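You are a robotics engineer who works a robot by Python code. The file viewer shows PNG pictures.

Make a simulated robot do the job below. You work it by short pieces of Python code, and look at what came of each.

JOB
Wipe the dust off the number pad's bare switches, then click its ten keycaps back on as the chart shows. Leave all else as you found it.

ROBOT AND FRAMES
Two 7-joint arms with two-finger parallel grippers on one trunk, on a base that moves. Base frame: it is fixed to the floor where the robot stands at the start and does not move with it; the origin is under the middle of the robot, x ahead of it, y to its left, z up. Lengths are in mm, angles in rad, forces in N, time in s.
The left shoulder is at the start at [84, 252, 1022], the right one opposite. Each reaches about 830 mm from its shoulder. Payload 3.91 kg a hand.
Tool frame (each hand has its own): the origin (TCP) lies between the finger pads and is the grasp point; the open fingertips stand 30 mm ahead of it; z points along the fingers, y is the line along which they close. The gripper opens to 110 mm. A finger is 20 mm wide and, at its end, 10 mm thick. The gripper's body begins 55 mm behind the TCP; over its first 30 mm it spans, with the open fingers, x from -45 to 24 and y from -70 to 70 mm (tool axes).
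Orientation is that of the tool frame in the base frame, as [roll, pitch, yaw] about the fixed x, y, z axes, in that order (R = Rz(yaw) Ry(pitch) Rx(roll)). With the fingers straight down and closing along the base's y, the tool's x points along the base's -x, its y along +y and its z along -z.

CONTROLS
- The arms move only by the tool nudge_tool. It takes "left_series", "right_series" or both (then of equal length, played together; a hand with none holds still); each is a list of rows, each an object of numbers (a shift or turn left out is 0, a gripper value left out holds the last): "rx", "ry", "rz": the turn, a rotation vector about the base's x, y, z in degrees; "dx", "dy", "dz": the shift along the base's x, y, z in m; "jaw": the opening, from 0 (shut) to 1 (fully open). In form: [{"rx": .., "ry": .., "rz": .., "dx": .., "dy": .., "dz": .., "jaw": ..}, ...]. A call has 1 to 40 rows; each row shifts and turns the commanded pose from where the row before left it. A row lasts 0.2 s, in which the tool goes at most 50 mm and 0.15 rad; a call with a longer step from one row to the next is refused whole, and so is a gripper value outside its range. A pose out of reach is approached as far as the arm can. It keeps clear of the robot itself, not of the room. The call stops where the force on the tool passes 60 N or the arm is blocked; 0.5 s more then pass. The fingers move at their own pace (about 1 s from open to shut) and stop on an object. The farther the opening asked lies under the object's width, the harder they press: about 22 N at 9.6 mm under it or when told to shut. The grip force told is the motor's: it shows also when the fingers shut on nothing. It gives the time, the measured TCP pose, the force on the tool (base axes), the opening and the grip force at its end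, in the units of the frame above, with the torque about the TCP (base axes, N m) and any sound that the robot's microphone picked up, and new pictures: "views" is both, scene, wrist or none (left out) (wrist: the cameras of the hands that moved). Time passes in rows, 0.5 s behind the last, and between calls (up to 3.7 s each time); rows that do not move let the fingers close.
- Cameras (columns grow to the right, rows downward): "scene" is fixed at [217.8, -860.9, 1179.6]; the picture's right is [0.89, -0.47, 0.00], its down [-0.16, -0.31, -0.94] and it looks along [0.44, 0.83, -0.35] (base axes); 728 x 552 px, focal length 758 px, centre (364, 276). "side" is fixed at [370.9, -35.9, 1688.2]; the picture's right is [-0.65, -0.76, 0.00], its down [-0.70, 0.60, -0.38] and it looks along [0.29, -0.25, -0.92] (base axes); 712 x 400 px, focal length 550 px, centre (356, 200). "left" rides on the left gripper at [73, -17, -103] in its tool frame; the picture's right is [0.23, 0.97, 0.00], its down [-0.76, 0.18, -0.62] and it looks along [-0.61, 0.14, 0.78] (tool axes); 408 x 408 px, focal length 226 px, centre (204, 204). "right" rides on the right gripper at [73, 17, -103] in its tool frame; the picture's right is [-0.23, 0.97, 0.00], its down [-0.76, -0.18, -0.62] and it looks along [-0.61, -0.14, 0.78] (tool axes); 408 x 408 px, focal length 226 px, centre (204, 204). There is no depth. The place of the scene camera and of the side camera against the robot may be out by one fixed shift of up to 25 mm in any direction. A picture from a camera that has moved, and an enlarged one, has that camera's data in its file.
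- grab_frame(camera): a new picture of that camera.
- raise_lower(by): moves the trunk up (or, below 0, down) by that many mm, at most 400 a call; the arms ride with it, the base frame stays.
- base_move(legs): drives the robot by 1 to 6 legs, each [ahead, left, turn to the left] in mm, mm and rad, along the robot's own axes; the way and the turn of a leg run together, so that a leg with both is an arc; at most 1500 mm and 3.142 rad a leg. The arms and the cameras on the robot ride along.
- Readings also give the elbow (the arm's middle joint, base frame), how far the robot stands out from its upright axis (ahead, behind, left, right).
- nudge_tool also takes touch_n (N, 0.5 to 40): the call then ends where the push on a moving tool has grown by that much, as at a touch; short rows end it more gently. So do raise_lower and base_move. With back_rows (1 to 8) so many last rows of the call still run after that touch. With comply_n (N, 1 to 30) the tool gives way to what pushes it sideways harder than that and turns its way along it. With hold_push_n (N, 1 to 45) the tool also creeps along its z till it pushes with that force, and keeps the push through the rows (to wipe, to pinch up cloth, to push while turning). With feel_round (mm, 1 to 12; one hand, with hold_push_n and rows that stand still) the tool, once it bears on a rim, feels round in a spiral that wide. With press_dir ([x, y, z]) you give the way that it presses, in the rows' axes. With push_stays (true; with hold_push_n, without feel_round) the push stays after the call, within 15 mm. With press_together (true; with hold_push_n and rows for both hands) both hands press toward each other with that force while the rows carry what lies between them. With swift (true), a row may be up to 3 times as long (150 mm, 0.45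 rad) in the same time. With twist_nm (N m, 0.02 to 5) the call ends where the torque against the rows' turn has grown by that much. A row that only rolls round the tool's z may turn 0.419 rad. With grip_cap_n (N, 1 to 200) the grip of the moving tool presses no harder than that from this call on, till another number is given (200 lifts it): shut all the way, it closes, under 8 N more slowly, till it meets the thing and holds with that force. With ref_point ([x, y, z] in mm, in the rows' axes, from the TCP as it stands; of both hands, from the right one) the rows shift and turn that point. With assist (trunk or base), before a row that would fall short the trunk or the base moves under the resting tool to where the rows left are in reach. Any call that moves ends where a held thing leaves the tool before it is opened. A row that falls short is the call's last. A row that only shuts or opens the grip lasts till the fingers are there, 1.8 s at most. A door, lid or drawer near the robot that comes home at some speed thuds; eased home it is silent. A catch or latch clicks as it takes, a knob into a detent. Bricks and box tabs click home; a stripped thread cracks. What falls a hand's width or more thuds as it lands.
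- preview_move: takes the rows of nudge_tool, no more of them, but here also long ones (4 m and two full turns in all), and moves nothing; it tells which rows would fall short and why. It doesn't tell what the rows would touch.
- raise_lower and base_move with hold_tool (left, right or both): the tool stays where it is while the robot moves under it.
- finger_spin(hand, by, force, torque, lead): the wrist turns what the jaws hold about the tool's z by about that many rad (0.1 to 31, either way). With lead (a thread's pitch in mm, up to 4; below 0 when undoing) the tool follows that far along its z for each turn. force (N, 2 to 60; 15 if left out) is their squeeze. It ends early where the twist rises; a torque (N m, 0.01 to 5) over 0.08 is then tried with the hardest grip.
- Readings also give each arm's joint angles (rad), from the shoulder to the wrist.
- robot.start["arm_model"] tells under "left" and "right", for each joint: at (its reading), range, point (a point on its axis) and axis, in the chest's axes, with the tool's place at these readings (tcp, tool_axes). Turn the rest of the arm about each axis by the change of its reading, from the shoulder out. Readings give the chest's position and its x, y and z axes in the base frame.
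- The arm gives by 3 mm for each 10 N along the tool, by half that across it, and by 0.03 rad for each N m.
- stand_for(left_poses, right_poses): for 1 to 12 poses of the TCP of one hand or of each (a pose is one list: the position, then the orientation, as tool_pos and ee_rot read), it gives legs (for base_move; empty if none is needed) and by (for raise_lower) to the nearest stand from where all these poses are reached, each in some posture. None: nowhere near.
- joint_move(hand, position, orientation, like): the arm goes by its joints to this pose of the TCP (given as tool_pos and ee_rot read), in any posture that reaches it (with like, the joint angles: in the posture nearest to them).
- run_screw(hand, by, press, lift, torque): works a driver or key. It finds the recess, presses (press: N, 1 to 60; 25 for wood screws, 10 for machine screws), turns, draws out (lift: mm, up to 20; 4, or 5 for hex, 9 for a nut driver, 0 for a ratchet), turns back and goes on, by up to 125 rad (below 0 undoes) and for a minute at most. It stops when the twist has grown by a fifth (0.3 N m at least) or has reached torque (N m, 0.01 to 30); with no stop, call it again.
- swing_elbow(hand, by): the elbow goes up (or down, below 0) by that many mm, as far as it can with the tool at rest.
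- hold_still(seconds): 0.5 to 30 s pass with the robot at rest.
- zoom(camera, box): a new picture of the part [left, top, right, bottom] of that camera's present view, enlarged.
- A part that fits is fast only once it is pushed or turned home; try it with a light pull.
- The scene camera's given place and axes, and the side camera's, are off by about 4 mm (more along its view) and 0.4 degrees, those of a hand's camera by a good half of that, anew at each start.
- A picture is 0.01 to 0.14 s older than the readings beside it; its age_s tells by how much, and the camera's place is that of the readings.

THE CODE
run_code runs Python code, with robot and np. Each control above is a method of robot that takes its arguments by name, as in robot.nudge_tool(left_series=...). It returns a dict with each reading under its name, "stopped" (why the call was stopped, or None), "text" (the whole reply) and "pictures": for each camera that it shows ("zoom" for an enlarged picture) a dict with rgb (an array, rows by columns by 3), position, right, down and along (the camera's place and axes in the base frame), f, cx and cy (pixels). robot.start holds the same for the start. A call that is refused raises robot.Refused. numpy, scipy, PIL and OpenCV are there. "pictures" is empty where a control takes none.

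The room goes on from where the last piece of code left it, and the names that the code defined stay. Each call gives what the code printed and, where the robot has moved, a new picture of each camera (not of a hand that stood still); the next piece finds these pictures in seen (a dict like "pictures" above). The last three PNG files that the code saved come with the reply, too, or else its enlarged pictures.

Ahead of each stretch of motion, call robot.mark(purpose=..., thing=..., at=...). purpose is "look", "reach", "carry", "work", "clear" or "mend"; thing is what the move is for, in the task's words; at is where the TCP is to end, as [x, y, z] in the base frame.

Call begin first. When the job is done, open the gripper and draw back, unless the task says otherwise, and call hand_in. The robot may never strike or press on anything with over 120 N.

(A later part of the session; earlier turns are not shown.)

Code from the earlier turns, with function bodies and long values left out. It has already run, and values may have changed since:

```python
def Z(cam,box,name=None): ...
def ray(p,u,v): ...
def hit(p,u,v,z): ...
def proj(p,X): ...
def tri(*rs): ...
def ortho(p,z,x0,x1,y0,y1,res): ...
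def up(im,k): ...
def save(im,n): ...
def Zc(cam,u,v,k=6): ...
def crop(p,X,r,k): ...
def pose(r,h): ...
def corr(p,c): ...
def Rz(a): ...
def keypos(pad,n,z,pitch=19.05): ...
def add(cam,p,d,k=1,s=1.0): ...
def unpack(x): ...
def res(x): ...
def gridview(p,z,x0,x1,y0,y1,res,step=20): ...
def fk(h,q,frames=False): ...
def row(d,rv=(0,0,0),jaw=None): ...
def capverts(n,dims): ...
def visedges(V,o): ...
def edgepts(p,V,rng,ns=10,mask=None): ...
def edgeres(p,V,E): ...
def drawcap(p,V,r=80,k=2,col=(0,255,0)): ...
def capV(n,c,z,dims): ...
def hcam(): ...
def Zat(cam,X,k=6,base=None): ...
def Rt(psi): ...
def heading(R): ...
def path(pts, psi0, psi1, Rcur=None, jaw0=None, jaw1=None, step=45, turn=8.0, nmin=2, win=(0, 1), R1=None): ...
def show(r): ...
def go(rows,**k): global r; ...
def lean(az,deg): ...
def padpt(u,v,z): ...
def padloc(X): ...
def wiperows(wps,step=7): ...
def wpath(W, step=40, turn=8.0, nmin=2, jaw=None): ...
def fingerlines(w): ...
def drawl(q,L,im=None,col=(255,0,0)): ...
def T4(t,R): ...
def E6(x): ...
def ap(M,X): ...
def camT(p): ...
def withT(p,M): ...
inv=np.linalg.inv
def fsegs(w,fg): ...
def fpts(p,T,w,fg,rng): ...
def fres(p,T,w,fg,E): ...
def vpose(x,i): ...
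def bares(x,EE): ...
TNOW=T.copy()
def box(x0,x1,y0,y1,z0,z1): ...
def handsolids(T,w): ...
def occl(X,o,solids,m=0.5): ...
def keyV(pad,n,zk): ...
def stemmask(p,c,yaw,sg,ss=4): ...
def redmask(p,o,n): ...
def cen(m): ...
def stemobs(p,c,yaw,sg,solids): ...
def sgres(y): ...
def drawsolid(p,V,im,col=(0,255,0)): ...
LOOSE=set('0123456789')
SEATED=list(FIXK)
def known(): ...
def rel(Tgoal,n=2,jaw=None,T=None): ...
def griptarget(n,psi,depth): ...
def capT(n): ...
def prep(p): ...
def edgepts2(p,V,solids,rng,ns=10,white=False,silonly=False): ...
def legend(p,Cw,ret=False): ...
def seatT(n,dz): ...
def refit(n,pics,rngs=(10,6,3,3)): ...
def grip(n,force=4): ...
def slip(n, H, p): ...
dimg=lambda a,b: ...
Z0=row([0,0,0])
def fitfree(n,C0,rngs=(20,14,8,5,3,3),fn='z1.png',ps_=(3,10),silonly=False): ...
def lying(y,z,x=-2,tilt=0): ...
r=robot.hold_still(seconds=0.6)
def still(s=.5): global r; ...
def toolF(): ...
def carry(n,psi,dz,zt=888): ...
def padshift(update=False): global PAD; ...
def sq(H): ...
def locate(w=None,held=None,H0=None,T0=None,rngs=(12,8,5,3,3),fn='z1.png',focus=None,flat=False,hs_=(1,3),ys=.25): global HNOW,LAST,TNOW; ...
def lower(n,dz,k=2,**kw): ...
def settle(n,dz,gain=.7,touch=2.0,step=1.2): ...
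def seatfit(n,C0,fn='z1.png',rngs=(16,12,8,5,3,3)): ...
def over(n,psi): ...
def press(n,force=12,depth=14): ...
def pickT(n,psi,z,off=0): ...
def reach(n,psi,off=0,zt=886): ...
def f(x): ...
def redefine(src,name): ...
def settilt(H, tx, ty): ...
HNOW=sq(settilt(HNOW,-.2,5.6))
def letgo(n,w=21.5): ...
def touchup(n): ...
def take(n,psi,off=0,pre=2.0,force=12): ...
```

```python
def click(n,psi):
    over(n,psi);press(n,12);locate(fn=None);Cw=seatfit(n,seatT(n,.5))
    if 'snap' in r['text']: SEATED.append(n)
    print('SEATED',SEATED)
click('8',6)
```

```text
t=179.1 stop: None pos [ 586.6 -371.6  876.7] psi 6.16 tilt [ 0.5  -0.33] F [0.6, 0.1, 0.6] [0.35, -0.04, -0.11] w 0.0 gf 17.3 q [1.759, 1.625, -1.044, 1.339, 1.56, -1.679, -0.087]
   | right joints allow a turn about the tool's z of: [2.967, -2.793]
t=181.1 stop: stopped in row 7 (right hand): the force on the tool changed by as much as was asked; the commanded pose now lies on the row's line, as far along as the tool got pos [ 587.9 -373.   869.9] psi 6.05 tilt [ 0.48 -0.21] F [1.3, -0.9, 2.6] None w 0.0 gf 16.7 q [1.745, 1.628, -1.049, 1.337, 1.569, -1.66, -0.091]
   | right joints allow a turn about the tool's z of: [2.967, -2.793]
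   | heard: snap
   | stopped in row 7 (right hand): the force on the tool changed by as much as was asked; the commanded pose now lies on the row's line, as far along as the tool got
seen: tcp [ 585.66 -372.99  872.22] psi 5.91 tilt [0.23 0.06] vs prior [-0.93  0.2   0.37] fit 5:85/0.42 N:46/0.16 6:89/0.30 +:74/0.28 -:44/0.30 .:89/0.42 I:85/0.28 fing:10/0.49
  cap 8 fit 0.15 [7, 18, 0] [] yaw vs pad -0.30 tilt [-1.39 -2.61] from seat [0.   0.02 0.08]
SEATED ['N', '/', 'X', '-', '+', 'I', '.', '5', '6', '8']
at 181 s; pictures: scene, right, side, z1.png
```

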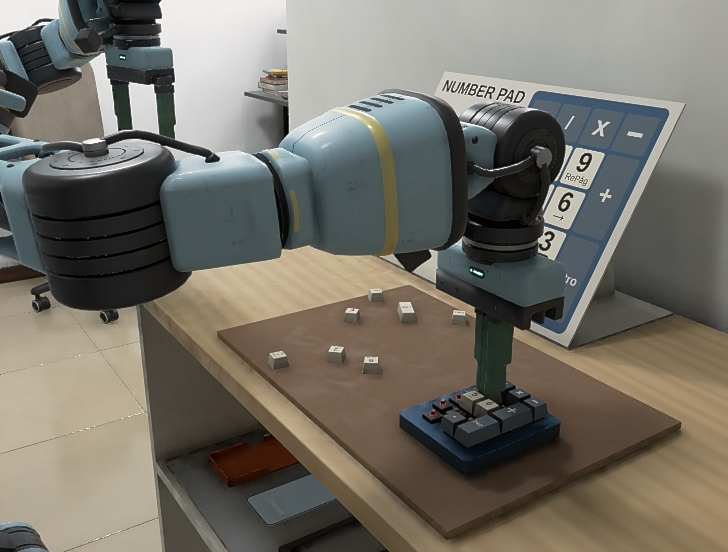

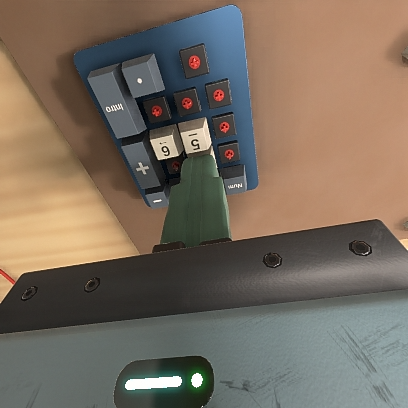

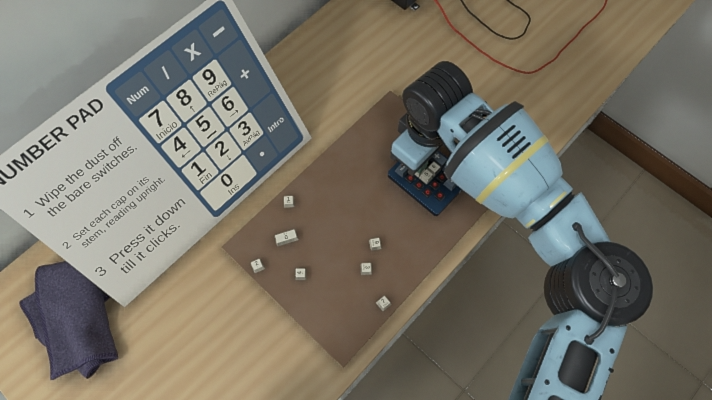

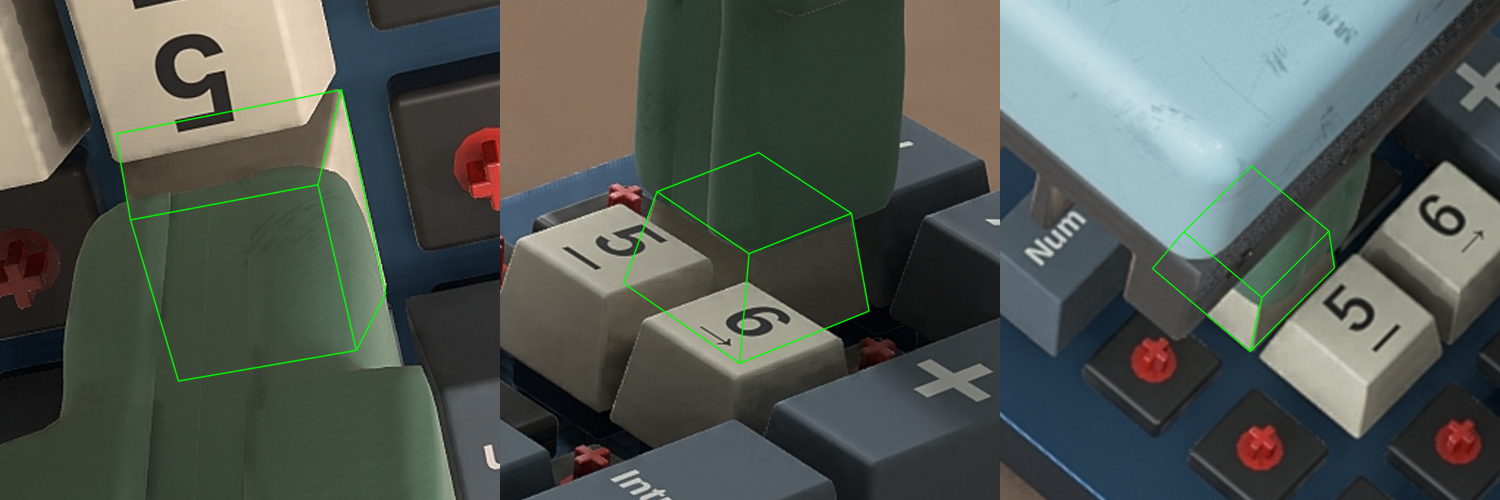

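```python
reach('0',67.5,0);touchup('0')
```

```text
10 every row is in reach
t=183.9 stop: None pos [ 643.4 -130.3  854. ] psi 67.36 tilt [-0.02 -0.43] F [0.4, -0.9, 0.0] [-0.1, 0.11, -0.31] w 25.0 gf 0.0 q [1.805, 1.239, -1.026, 1.623, 1.454, -1.77, -0.539]
   | right joints allow a turn about the tool's z of: [3.491, -2.443]
seen: tcp [ 642.57 -131.66  854.96] psi 67.47 tilt [-0.12 -0.19] vs prior [-0.33 -0.58 -0.29] fit 0:81/0.30 1:90/0.46 4:87/0.29 fing:10/0.62
0 moved [ 0.08 -0.02  0.15] 0.25548745389186867
seen: tcp [ 642.6  -131.68  854.97] psi 67.48 tilt [-0.13 -0.18] vs prior [-0.3  -0.59 -0.29] fit 0:81/0.30 1:90/0.30 4:88/0.30 fing:10/0.62
at 184 s; pictures: scene, right, side, z2.png
```

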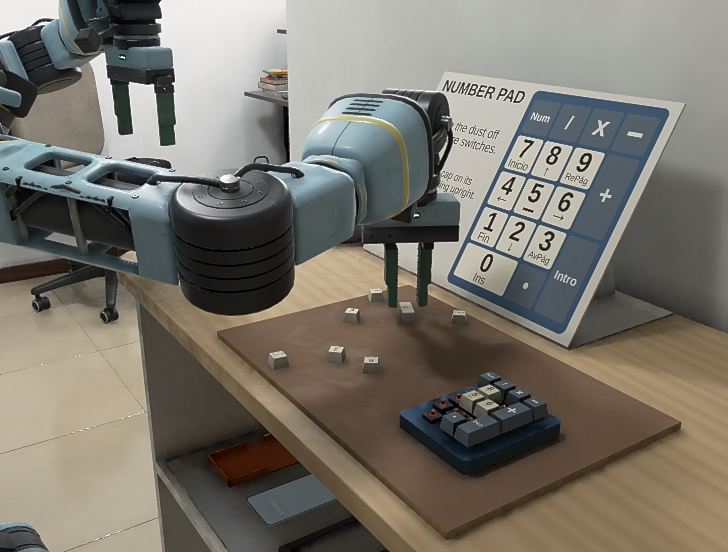

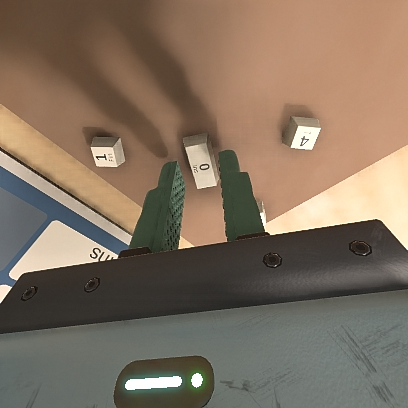

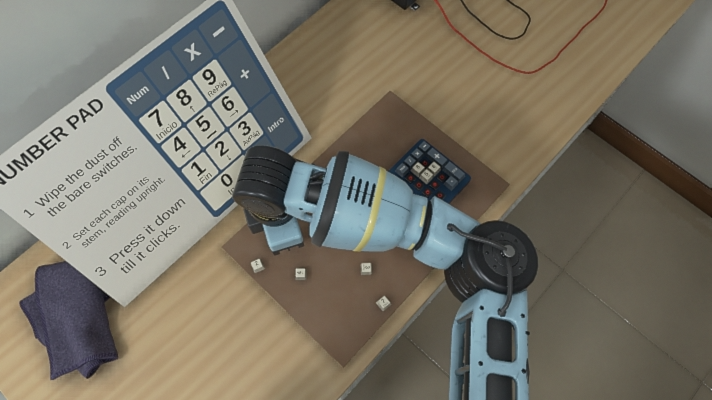

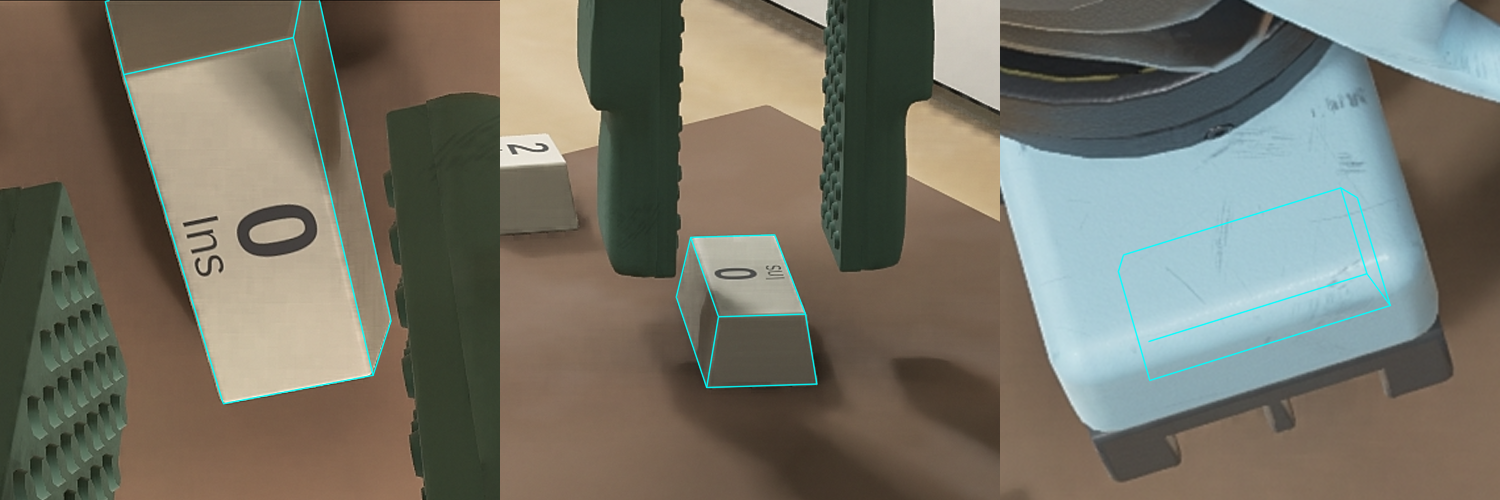

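```python
take('0',67.5,0)
```

```text
t=185.2 stop: None pos [ 644.3 -128.9  838.5] psi 67.93 tilt [0.36 0.04] F [0.4, -0.1, 4.3] [0.07, 0.12, 3.72] w 25.0 gf 0.1 q [1.77, 1.239, -1.031, 1.623, 1.447, -1.724, -0.55]
   | right joints allow a turn about the tool's z of: [3.491, -2.443]
seen: tcp [ 643.49 -130.03  839.14] psi 67.98 tilt [0.21 0.26] vs prior [-0.73 -0.68 -0.11] fit 0:84/0.30 1:90/0.31 4:89/0.30 fing:3/1.25
before grip x 0.7624544055107663
t=186.2 stop: None pos [ 643.8 -128.4  838.4] psi 68.04 tilt [ 0.19 -0.08] F [-3.2, 0.2, 3.5] [-1.72, 0.39, 4.32] w 17.0 gf 10.2 q [1.77, 1.237, -1.031, 1.623, 1.449, -1.73, -0.55]
   | right joints allow a turn about the tool's z of: [3.491, -2.443]
t=187.3 stop: None pos [ 644.7 -129.8  841.1] psi 68.04 tilt [ 0.24 -0.1 ] F [1.0, -0.7, -0.6] [0.37, 0.21, 0.09] w 16.9 gf 10.2 q [1.775, 1.237, -1.028, 1.623, 1.447, -1.735, -0.55]
   | right joints allow a turn about the tool's z of: [3.491, -2.443]
seen: tcp [ 644.09 -130.31  841.81] psi 68.01 tilt [0.12 0.16] vs prior [-0.02 -0.11 -0.68] fit 1:90/0.31 4:88/0.30 heldH:56/0.47 heldS:56/0.25 leg:2/0.32
  cap in tool [ 1.05 -0.01 29.84] tilt [0.44 2.14] | yaw vs pad 152.09 tilt [-2.27  0.24] | from seat (u,v,z) [140.72 223.99 -17.7 ]
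at 187 s; pictures: scene, right, side, z3.png
```

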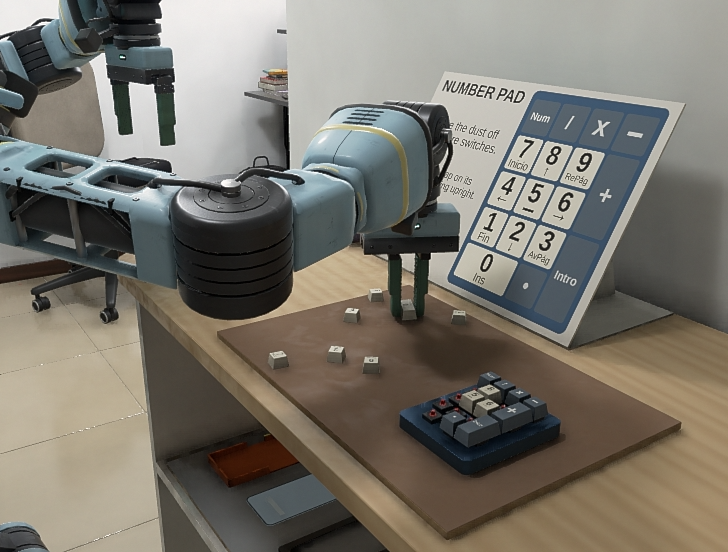

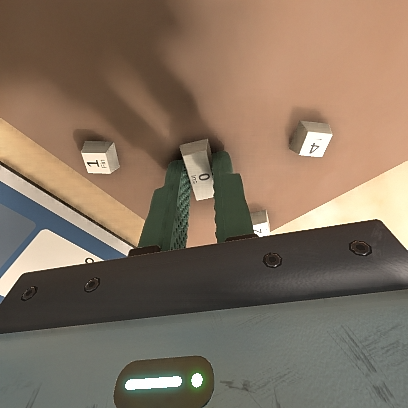

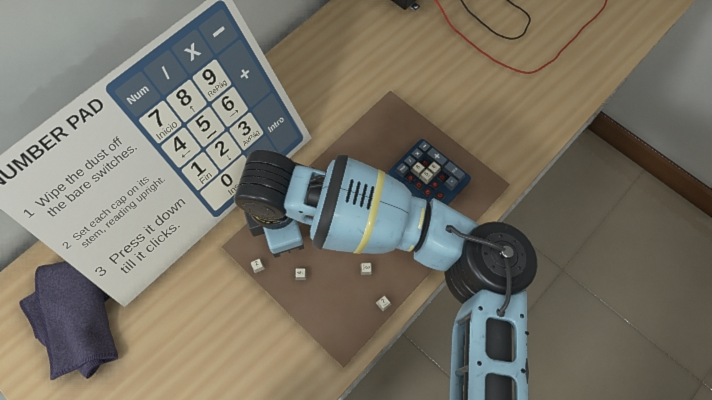

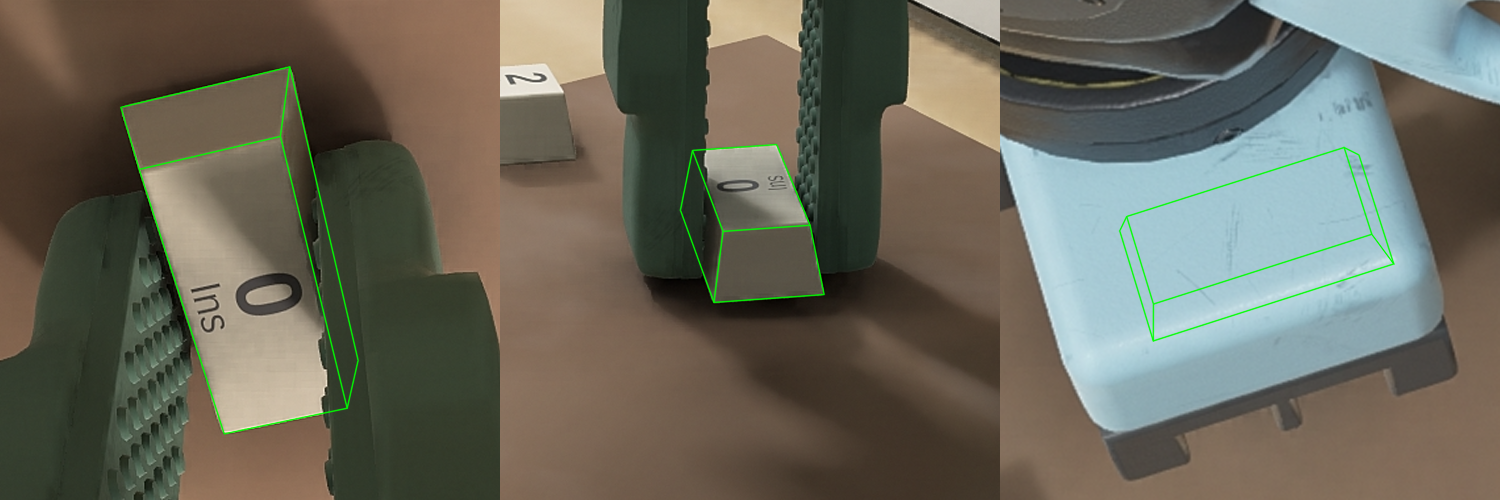

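```python
a0=LAST['hz']['rgb'].astype(np.float32).mean(2);Hs=HNOW.copy()
still(1.0)
locate(held='0',H0=Hs,hs_=(1,4),fn=None)
print((inv(Hs)@HNOW)[:3,3])
```

```text
t=188.3 stop: None pos [ 644.8 -129.7  841.1] psi 68.10 tilt [ 0.24 -0.1 ] F [0.0, -0.2, 0.0] [-0.09, -0.04, 0.2] w 16.9 gf 10.7 q [1.775, 1.237, -1.028, 1.623, 1.447, -1.735, -0.55]
seen: tcp [ 644.08 -130.18  841.88] psi 68.02 tilt [0.12 0.16] vs prior [-0.08 -0.08 -0.61] fit 1:90/0.31 4:89/0.29 heldH:56/0.50 heldS:56/0.23 leg:2/0.33
  cap in tool [ 1.03 -0.   29.86] tilt [0.49 2.11] | yaw vs pad 152.18 tilt [-2.27  0.17] | from seat (u,v,z) [140.73 224.15 -17.66]
[ 0.01 -0.03 -0.02]
at 188 s; pictures: scene, side, 939_zoom.png, 940_zoom.png, 941_zoom.png
```

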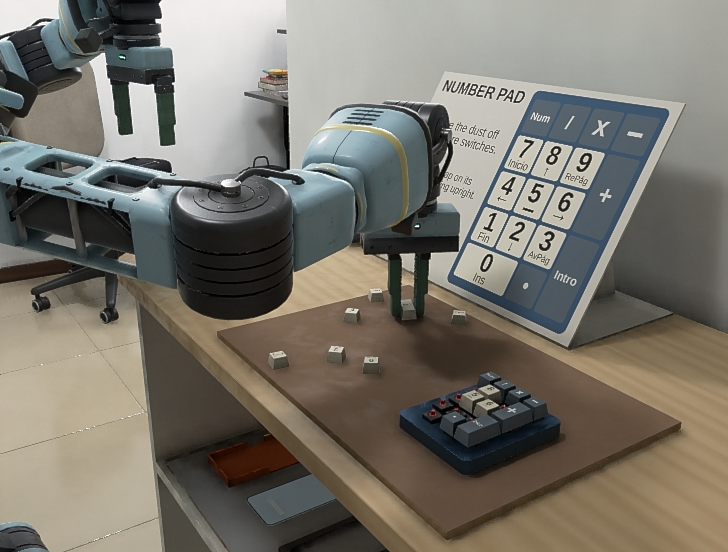

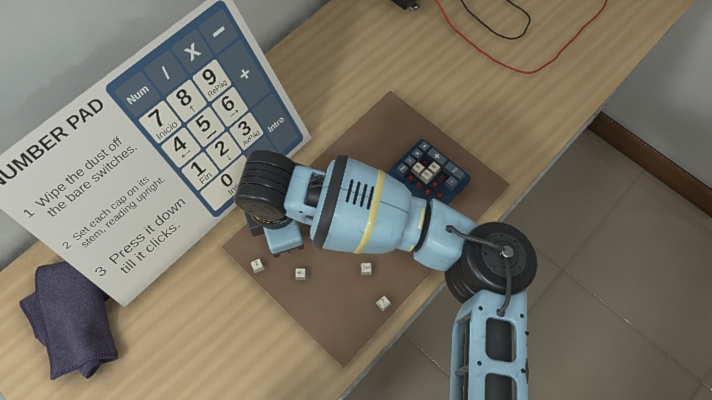

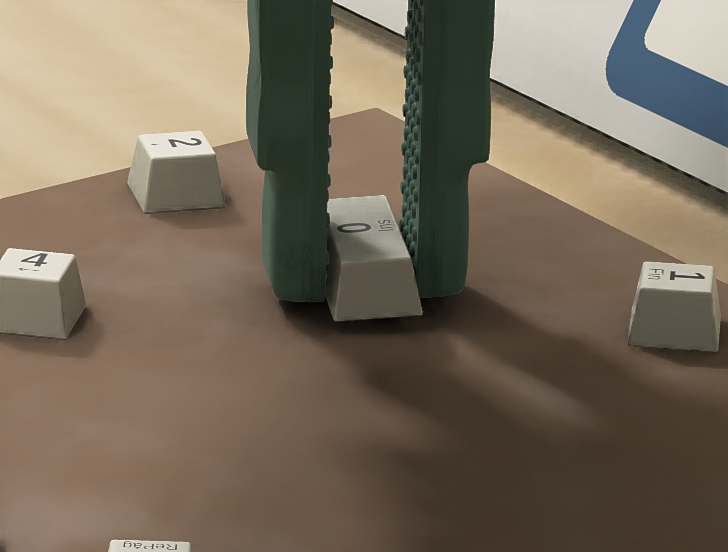

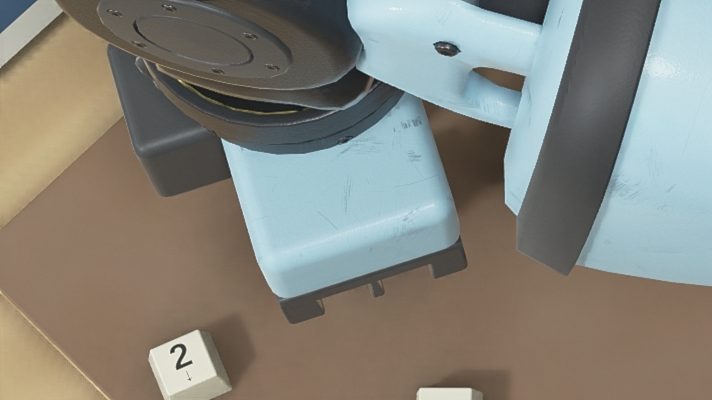

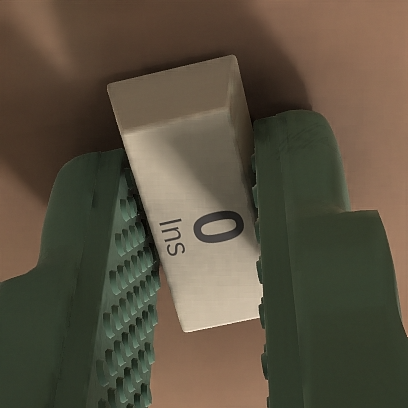

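```python
carry('0',-84,15)
```

```text
22 every row is in reach
t=193.6 stop: None pos [ 525.3 -369.8  872.4] psi -84.49 tilt [2.   0.48] F [-1.0, 0.3, 0.4] [0.19, 0.12, -0.48] w 16.9 gf 9.9 q [1.677, 1.868, -1.108, 1.595, 1.717, -1.515, 1.531]
   | right joints allow a turn about the tool's z of: [1.396, -4.538]
seen: tcp [ 525.38 -368.92  874.32] psi -84.41 tilt [1.88 0.89] vs prior [0.3  1.15 0.53] fit 5:89/0.29 6:74/0.31 8:89/0.29 +:74/0.15 /:65/0.30 N:90/0.30 X:71/0.30 fing:19/0.88 heldH:56/0.38 heldS:41/0.24 heldD:42/0.15 leg:4/0.09
  cap in tool [ 1.12 -0.01 29.84] tilt [-0.23  2.07] | yaw vs pad -0.34 tilt [ 0.2  -0.92] | from seat (u,v,z) [-1.19  1.66 14.84]
at 194 s; pictures: scene, right, side, z1.png
```

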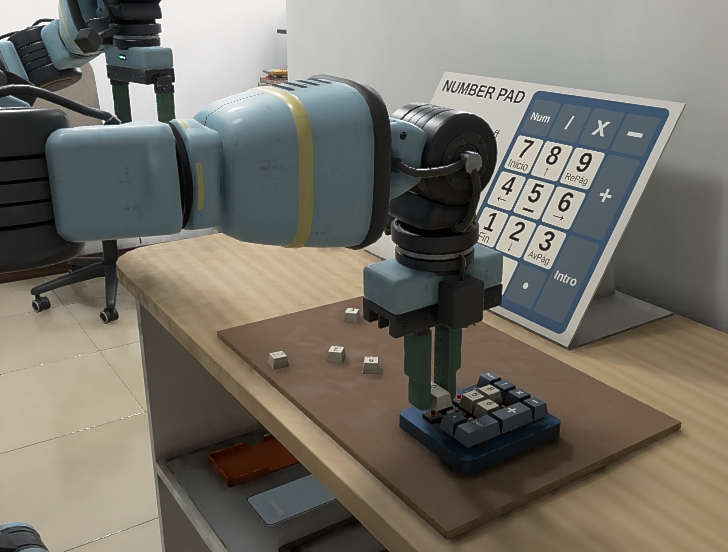

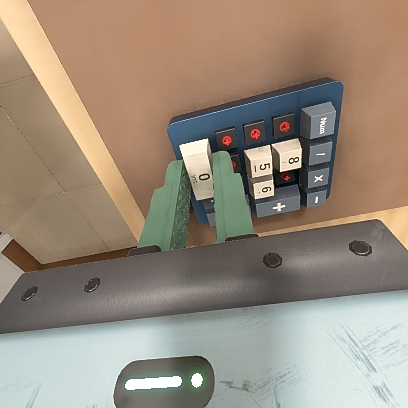

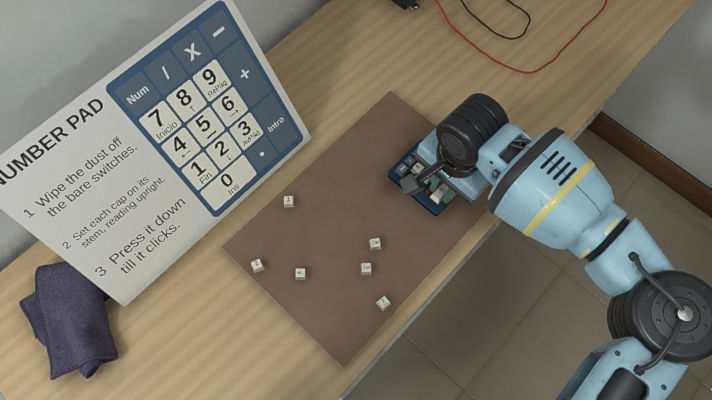

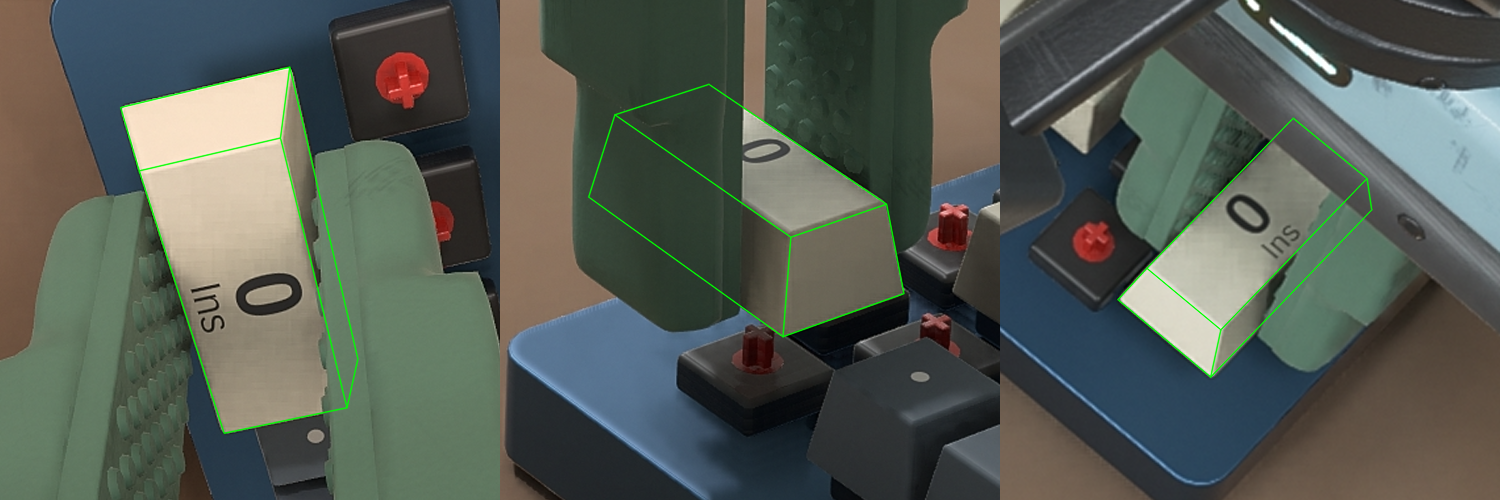

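```python
settle('0',4.6,gain=.82,touch=2.0,step=3.5)
```

```text
t=195.0 stop: None pos [ 528.1 -371.   862.8] psi -84.49 tilt [2.   0.48] F [0.6, -0.1, -0.8] [-0.27, 0.07, -0.37] w 16.9 gf 10.6 q [1.669, 1.864, -1.131, 1.592, 1.719, -1.484, 1.525]
   | right joints allow a turn about the tool's z of: [1.396, -4.538]
seen: tcp [ 526.32 -370.31  864.37] psi -84.42 tilt [1.85 0.91] vs prior [-0.28  0.87  0.35] fit .:21/0.15 5:88/0.30 6:74/0.30 8:89/0.16 +:60/0.16 /:65/0.30 N:90/0.31 fing:21/0.87 heldH:56/0.25 heldS:24/0.26 heldD:42/0.11 leg:4/0.16
  cap in tool [ 1.14 -0.01 29.76] tilt [-0.1  2.1] | yaw vs pad -0.43 tilt [ 0.25 -0.81] | from seat (u,v,z) [-0.42  0.21  4.97]
at 195 s; pictures: scene, right, side, z1.png
```

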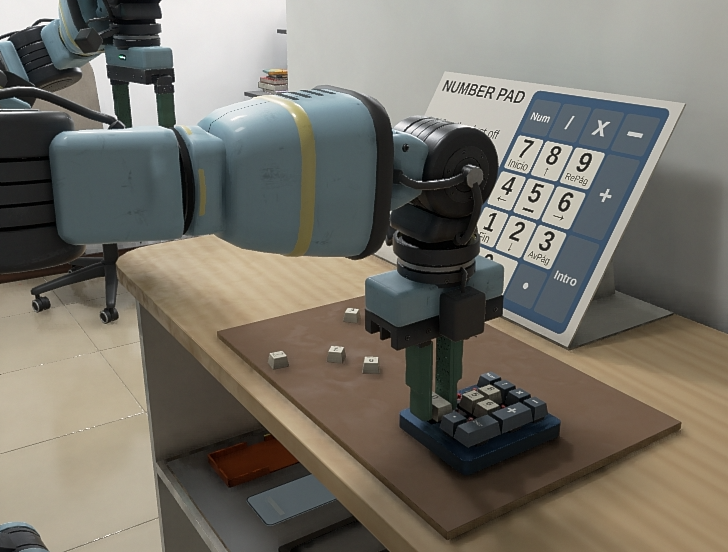

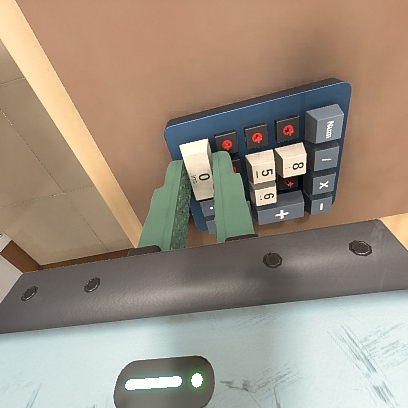

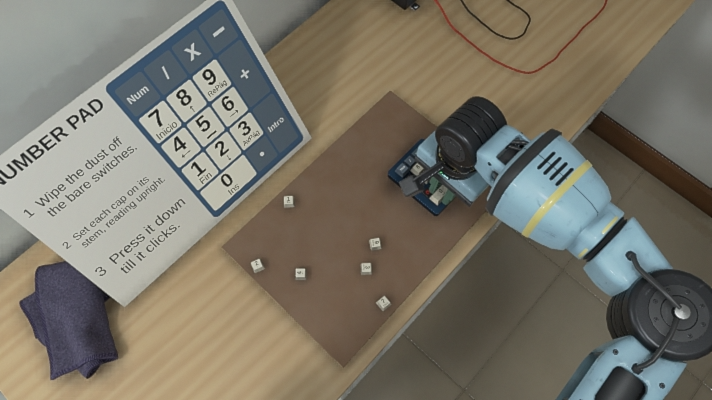

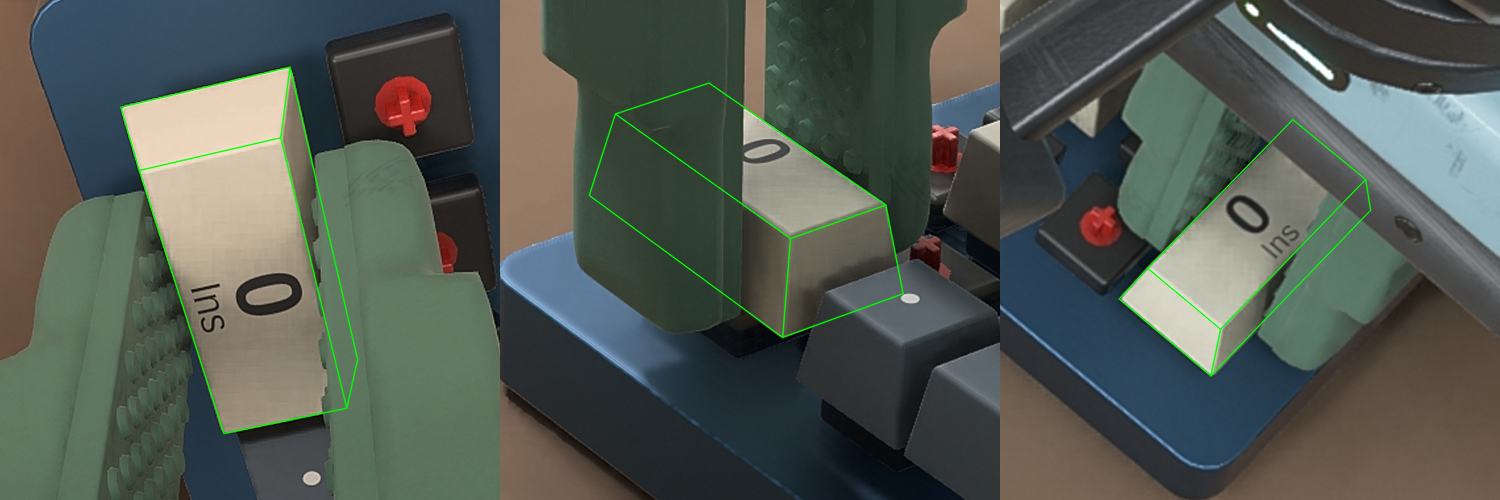

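```python
Cw=letgo('0')
```

```text
t=196.4 stop: None pos [ 528.1 -371.   862.8] psi -84.49 tilt [2.   0.48] F [0.7, 0.1, -0.1] [-0.13, -0.02, 0.34] w 20.7 gf 0.0 q [1.669, 1.864, -1.131, 1.592, 1.719, -1.484, 1.525]
   | right joints allow a turn about the tool's z of: [1.396, -4.538]
seen: tcp [ 526.36 -370.44  864.27] psi -84.41 tilt [1.83 0.9 ] vs prior [-0.25  0.75  0.25] fit .:37/0.15 5:86/0.30 I:18/0.15 6:53/0.45 8:89/0.30 +:42/0.38 /:65/0.31 fing:24/0.63
  cap 0 fit 0.12 [60, 19, 45] [0, 2] yaw vs pad -0.20 tilt [ 0.11 -0.43] from seat [0.1  0.07 1.4 ]
at 196 s; pictures: scene, right, side, z1.png
```

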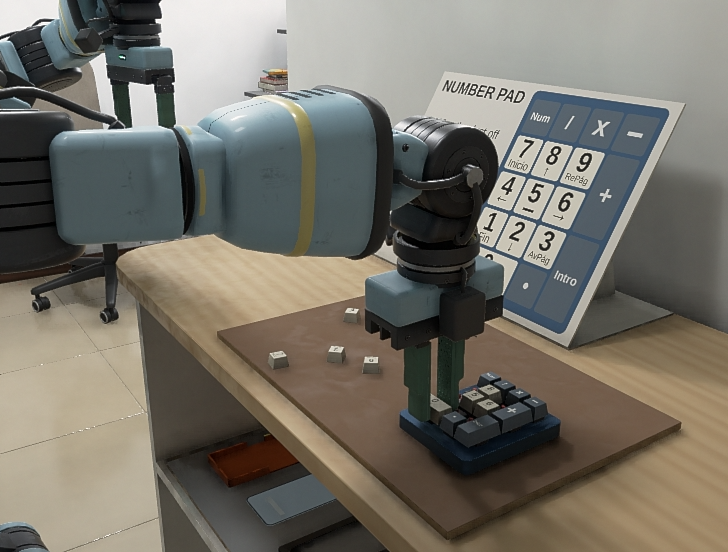

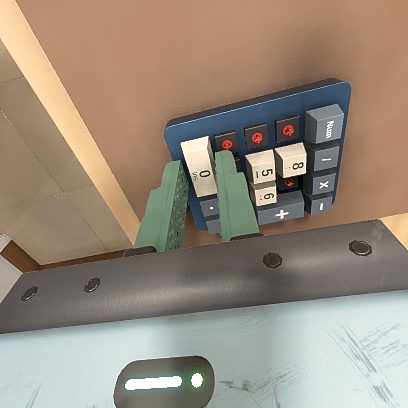

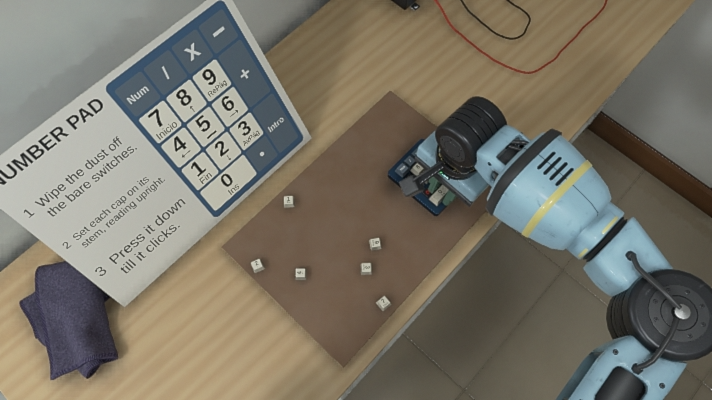

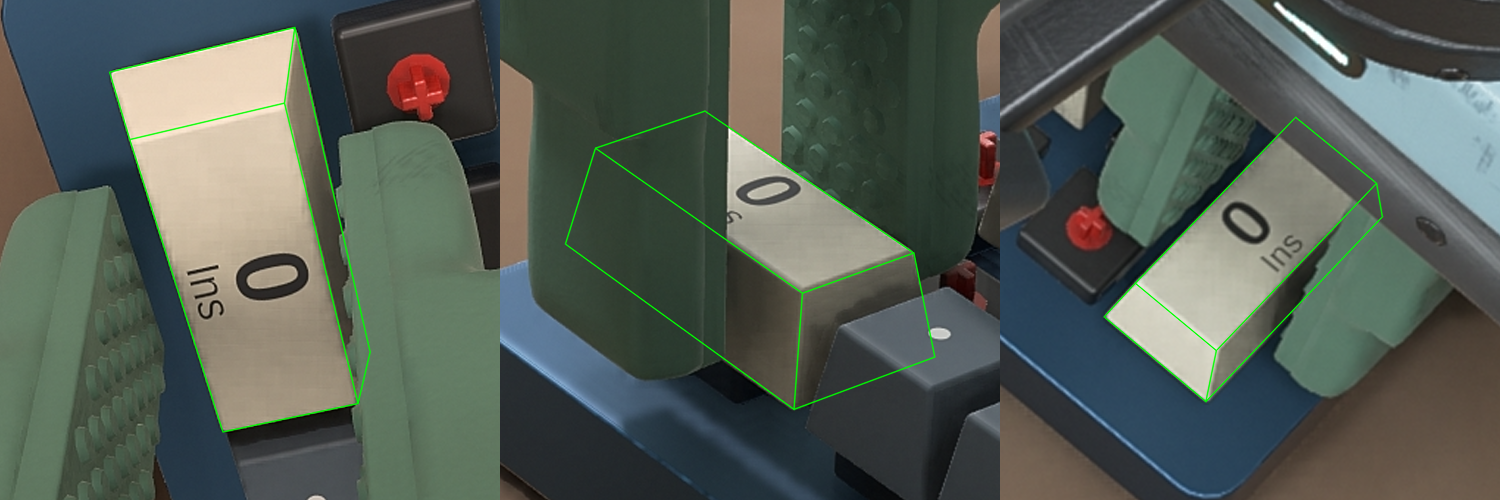

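```python
click('0',-84)
assert '0' in SEATED
reach('4',-41.2,-2);touchup('4')
```

```text
t=197.6 stop: None pos [ 529.4 -368.6  875.5] psi -83.86 tilt [0.2  0.08] F [-0.6, 0.6, -0.3] [-0.06, -0.03, 0.18] w 0.0 gf 17.2 q [1.662, 1.84, -1.077, 1.573, 1.702, -1.562, 1.525]
   | right joints allow a turn about the tool's z of: [1.396, -4.538]
t=199.6 stop: stopped in row 7 (right hand): the force on the tool changed by as much as was asked; the commanded pose now lies on the row's line, as far along as the tool got pos [ 529.  -369.3  870.5] psi -83.86 tilt [ 0.32 -0.02] F [1.2, -1.1, 3.5] None w 0.0 gf 17.0 q [1.695, 1.836, -1.112, 1.574, 1.691, -1.557, 1.527]
   | right joints allow a turn about the tool's z of: [1.396, -4.538]
   | heard: snap
   | stopped in row 7 (right hand): the force on the tool changed by as much as was asked; the commanded pose now lies on the row's line, as far along as the tool got
seen: tcp [ 528.74 -368.75  872.27] psi -83.85 tilt [0.23 0.35] vs prior [0.05 0.35 0.1 ] fit 5:89/0.30 6:75/0.30 I:27/0.30 8:90/0.29 +:81/0.15 /:66/0.30 N:90/0.32 fing:10/1.49
  cap 0 fit 0.17 [35, 35, 0] [] yaw vs pad 0.52 tilt [-0.76 -0.71] from seat [ 0.26 -0.07 -0.17]
SEATED ['N', '/', 'X', '-', '+', 'I', '.', '5', '6', '8', '0']
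9 every row is in reach
t=202.2 stop: None pos [ 576.  -107.2  853.9] psi -41.23 tilt [ 0.09 -0.51] F [0.6, 0.1, -0.1] [0.16, -0.06, -0.04] w 25.1 gf 0.0 q [1.658, 1.354, -0.908, 1.93, 1.517, -1.761, 1.55]
   | right joints allow a turn about the tool's z of: [1.396, -4.538]
seen: tcp [ 575.47 -109.39  854.31] psi -41.16 tilt [-0.27 -0.26] vs prior [ 0.16 -0.75 -0.45] fit 4:76/0.45 2:90/0.30 3:90/0.30 fing:17/0.38
4 moved [ 0.   -0.13 -0.14] 0.495494242057247
seen: tcp [ 575.45 -109.44  854.33] psi -41.14 tilt [-0.26 -0.23] vs prior [ 0.14 -0.8  -0.42] fit 4:78/0.30 2:90/0.45 3:90/0.29 fing:17/0.37
at 202 s; pictures: scene, right, side, z1.png, z2.png
```

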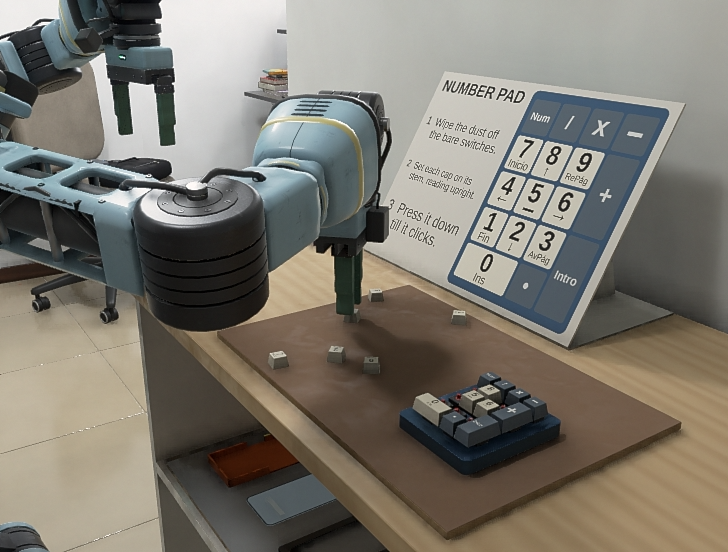

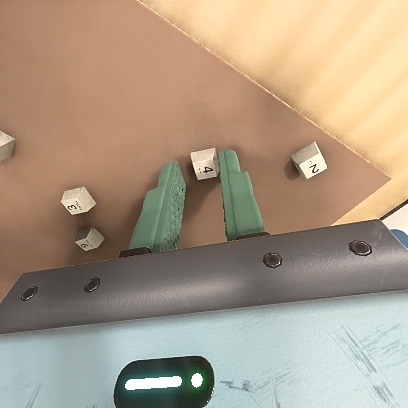

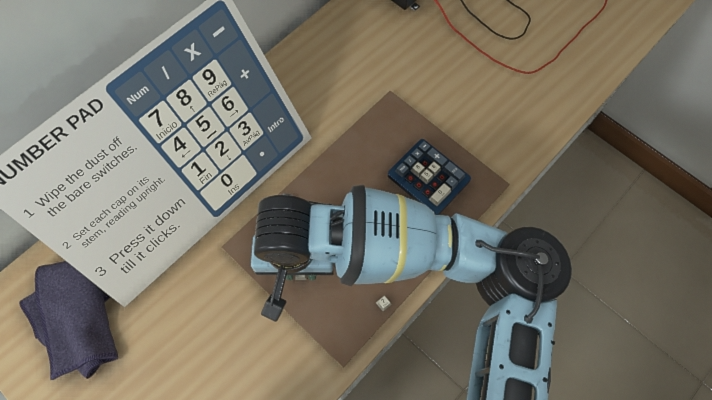

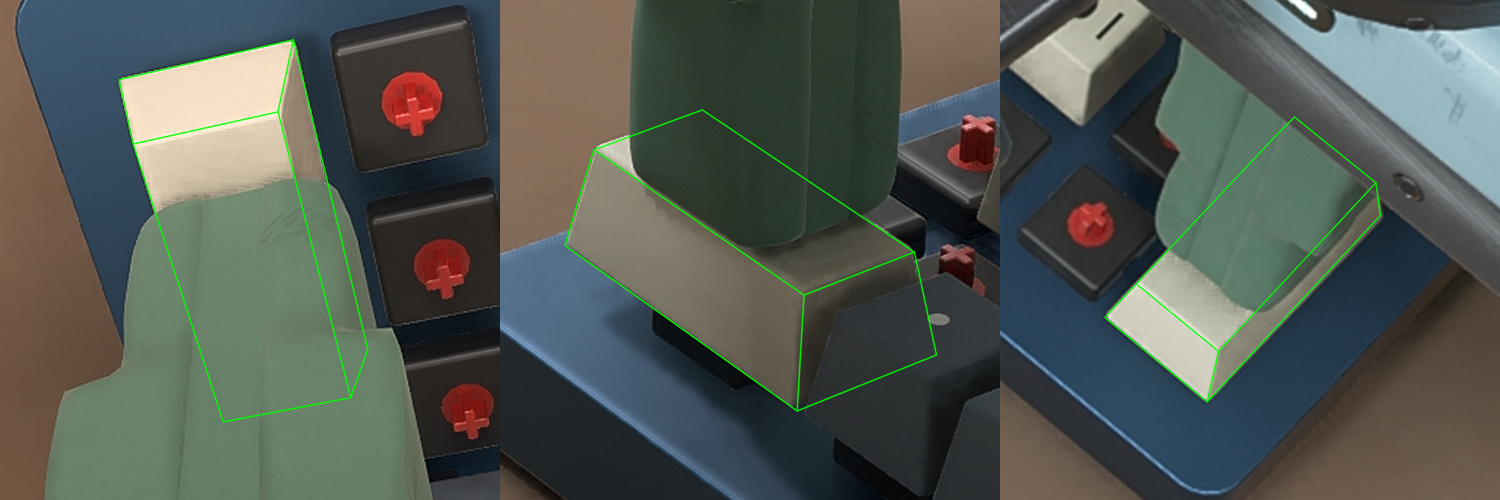

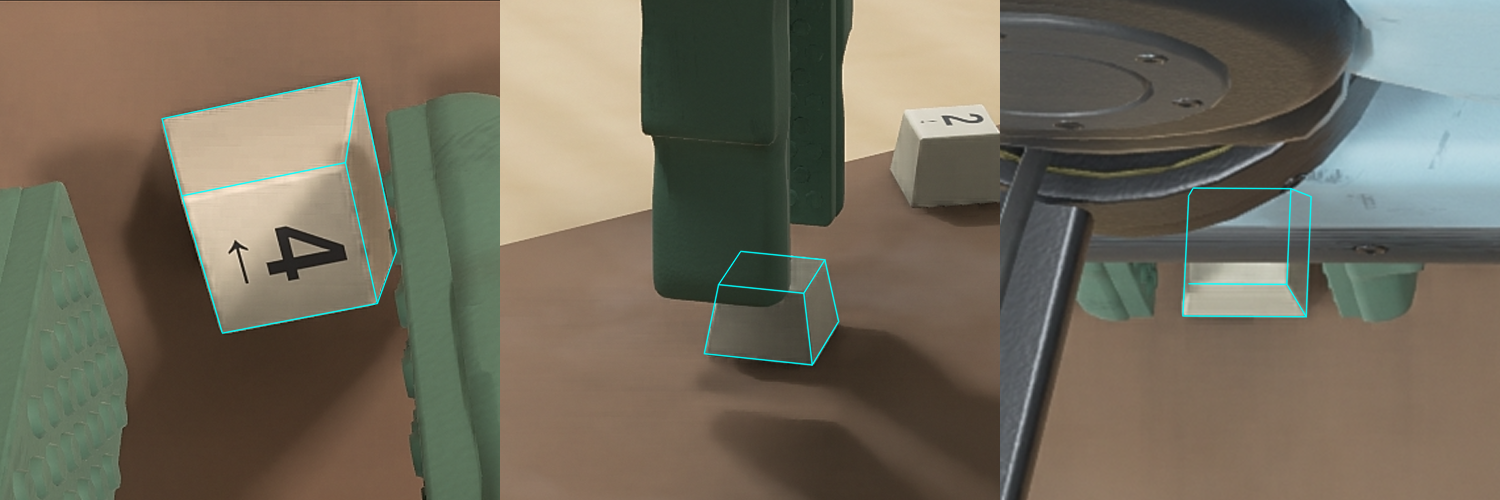

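```python
take('4',-41.2,-1.5)
```

```text
t=203.5 stop: None pos [ 578.7 -107.7  838.7] psi -41.17 tilt [ 0.32 -0.24] F [-0.2, -0.9, 4.6] [0.16, 0.18, 4.87] w 25.1 gf 0.1 q [1.625, 1.356, -0.918, 1.922, 1.497, -1.712, 1.539]
   | right joints allow a turn about the tool's z of: [1.396, -4.538]
seen: tcp [ 578.71 -109.44  838.96] psi -41.19 tilt [0.06 0.14] vs prior [-0.1  -0.92 -0.51] fit 4:86/0.29 2:90/0.45 3:88/0.29 fing:14/0.63
before grip x -0.7418269703294413
t=204.5 stop: None pos [ 578.5 -107.8  838.7] psi -41.57 tilt [ 0.48 -0.15] F [0.3, -1.4, 4.7] [-0.05, -0.47, 4.92] w 17.2 gf 9.9 q [1.625, 1.356, -0.918, 1.922, 1.497, -1.712, 1.546]
   | right joints allow a turn about the tool's z of: [1.396, -4.538]
t=205.8 stop: None pos [ 578.7 -108.2  842.4] psi -41.57 tilt [ 0.48 -0.15] F [0.7, 0.4, 1.5] [0.19, -0.07, 1.46] w 15.5 gf 10.7 q [1.632, 1.356, -0.911, 1.923, 1.503, -1.723, 1.548]
   | right joints allow a turn about the tool's z of: [1.396, -4.538]
seen: tcp [ 578.45 -109.65  843.25] psi -41.57 tilt [0.12 0.17] vs prior [ 0.32 -1.    0.3 ] fit 2:90/0.45 3:88/0.30 fing:12/0.62 heldH:42/0.24 heldS:21/0.26
  cap in tool [-0.72 -0.   34.68] tilt [-0.59 -0.25] | yaw vs pad 42.32 tilt [ 0.16 -0.75] | from seat (u,v,z) [ 40.54 242.4  -21.1 ]
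at 206 s; pictures: scene, right, side, z3.png
```

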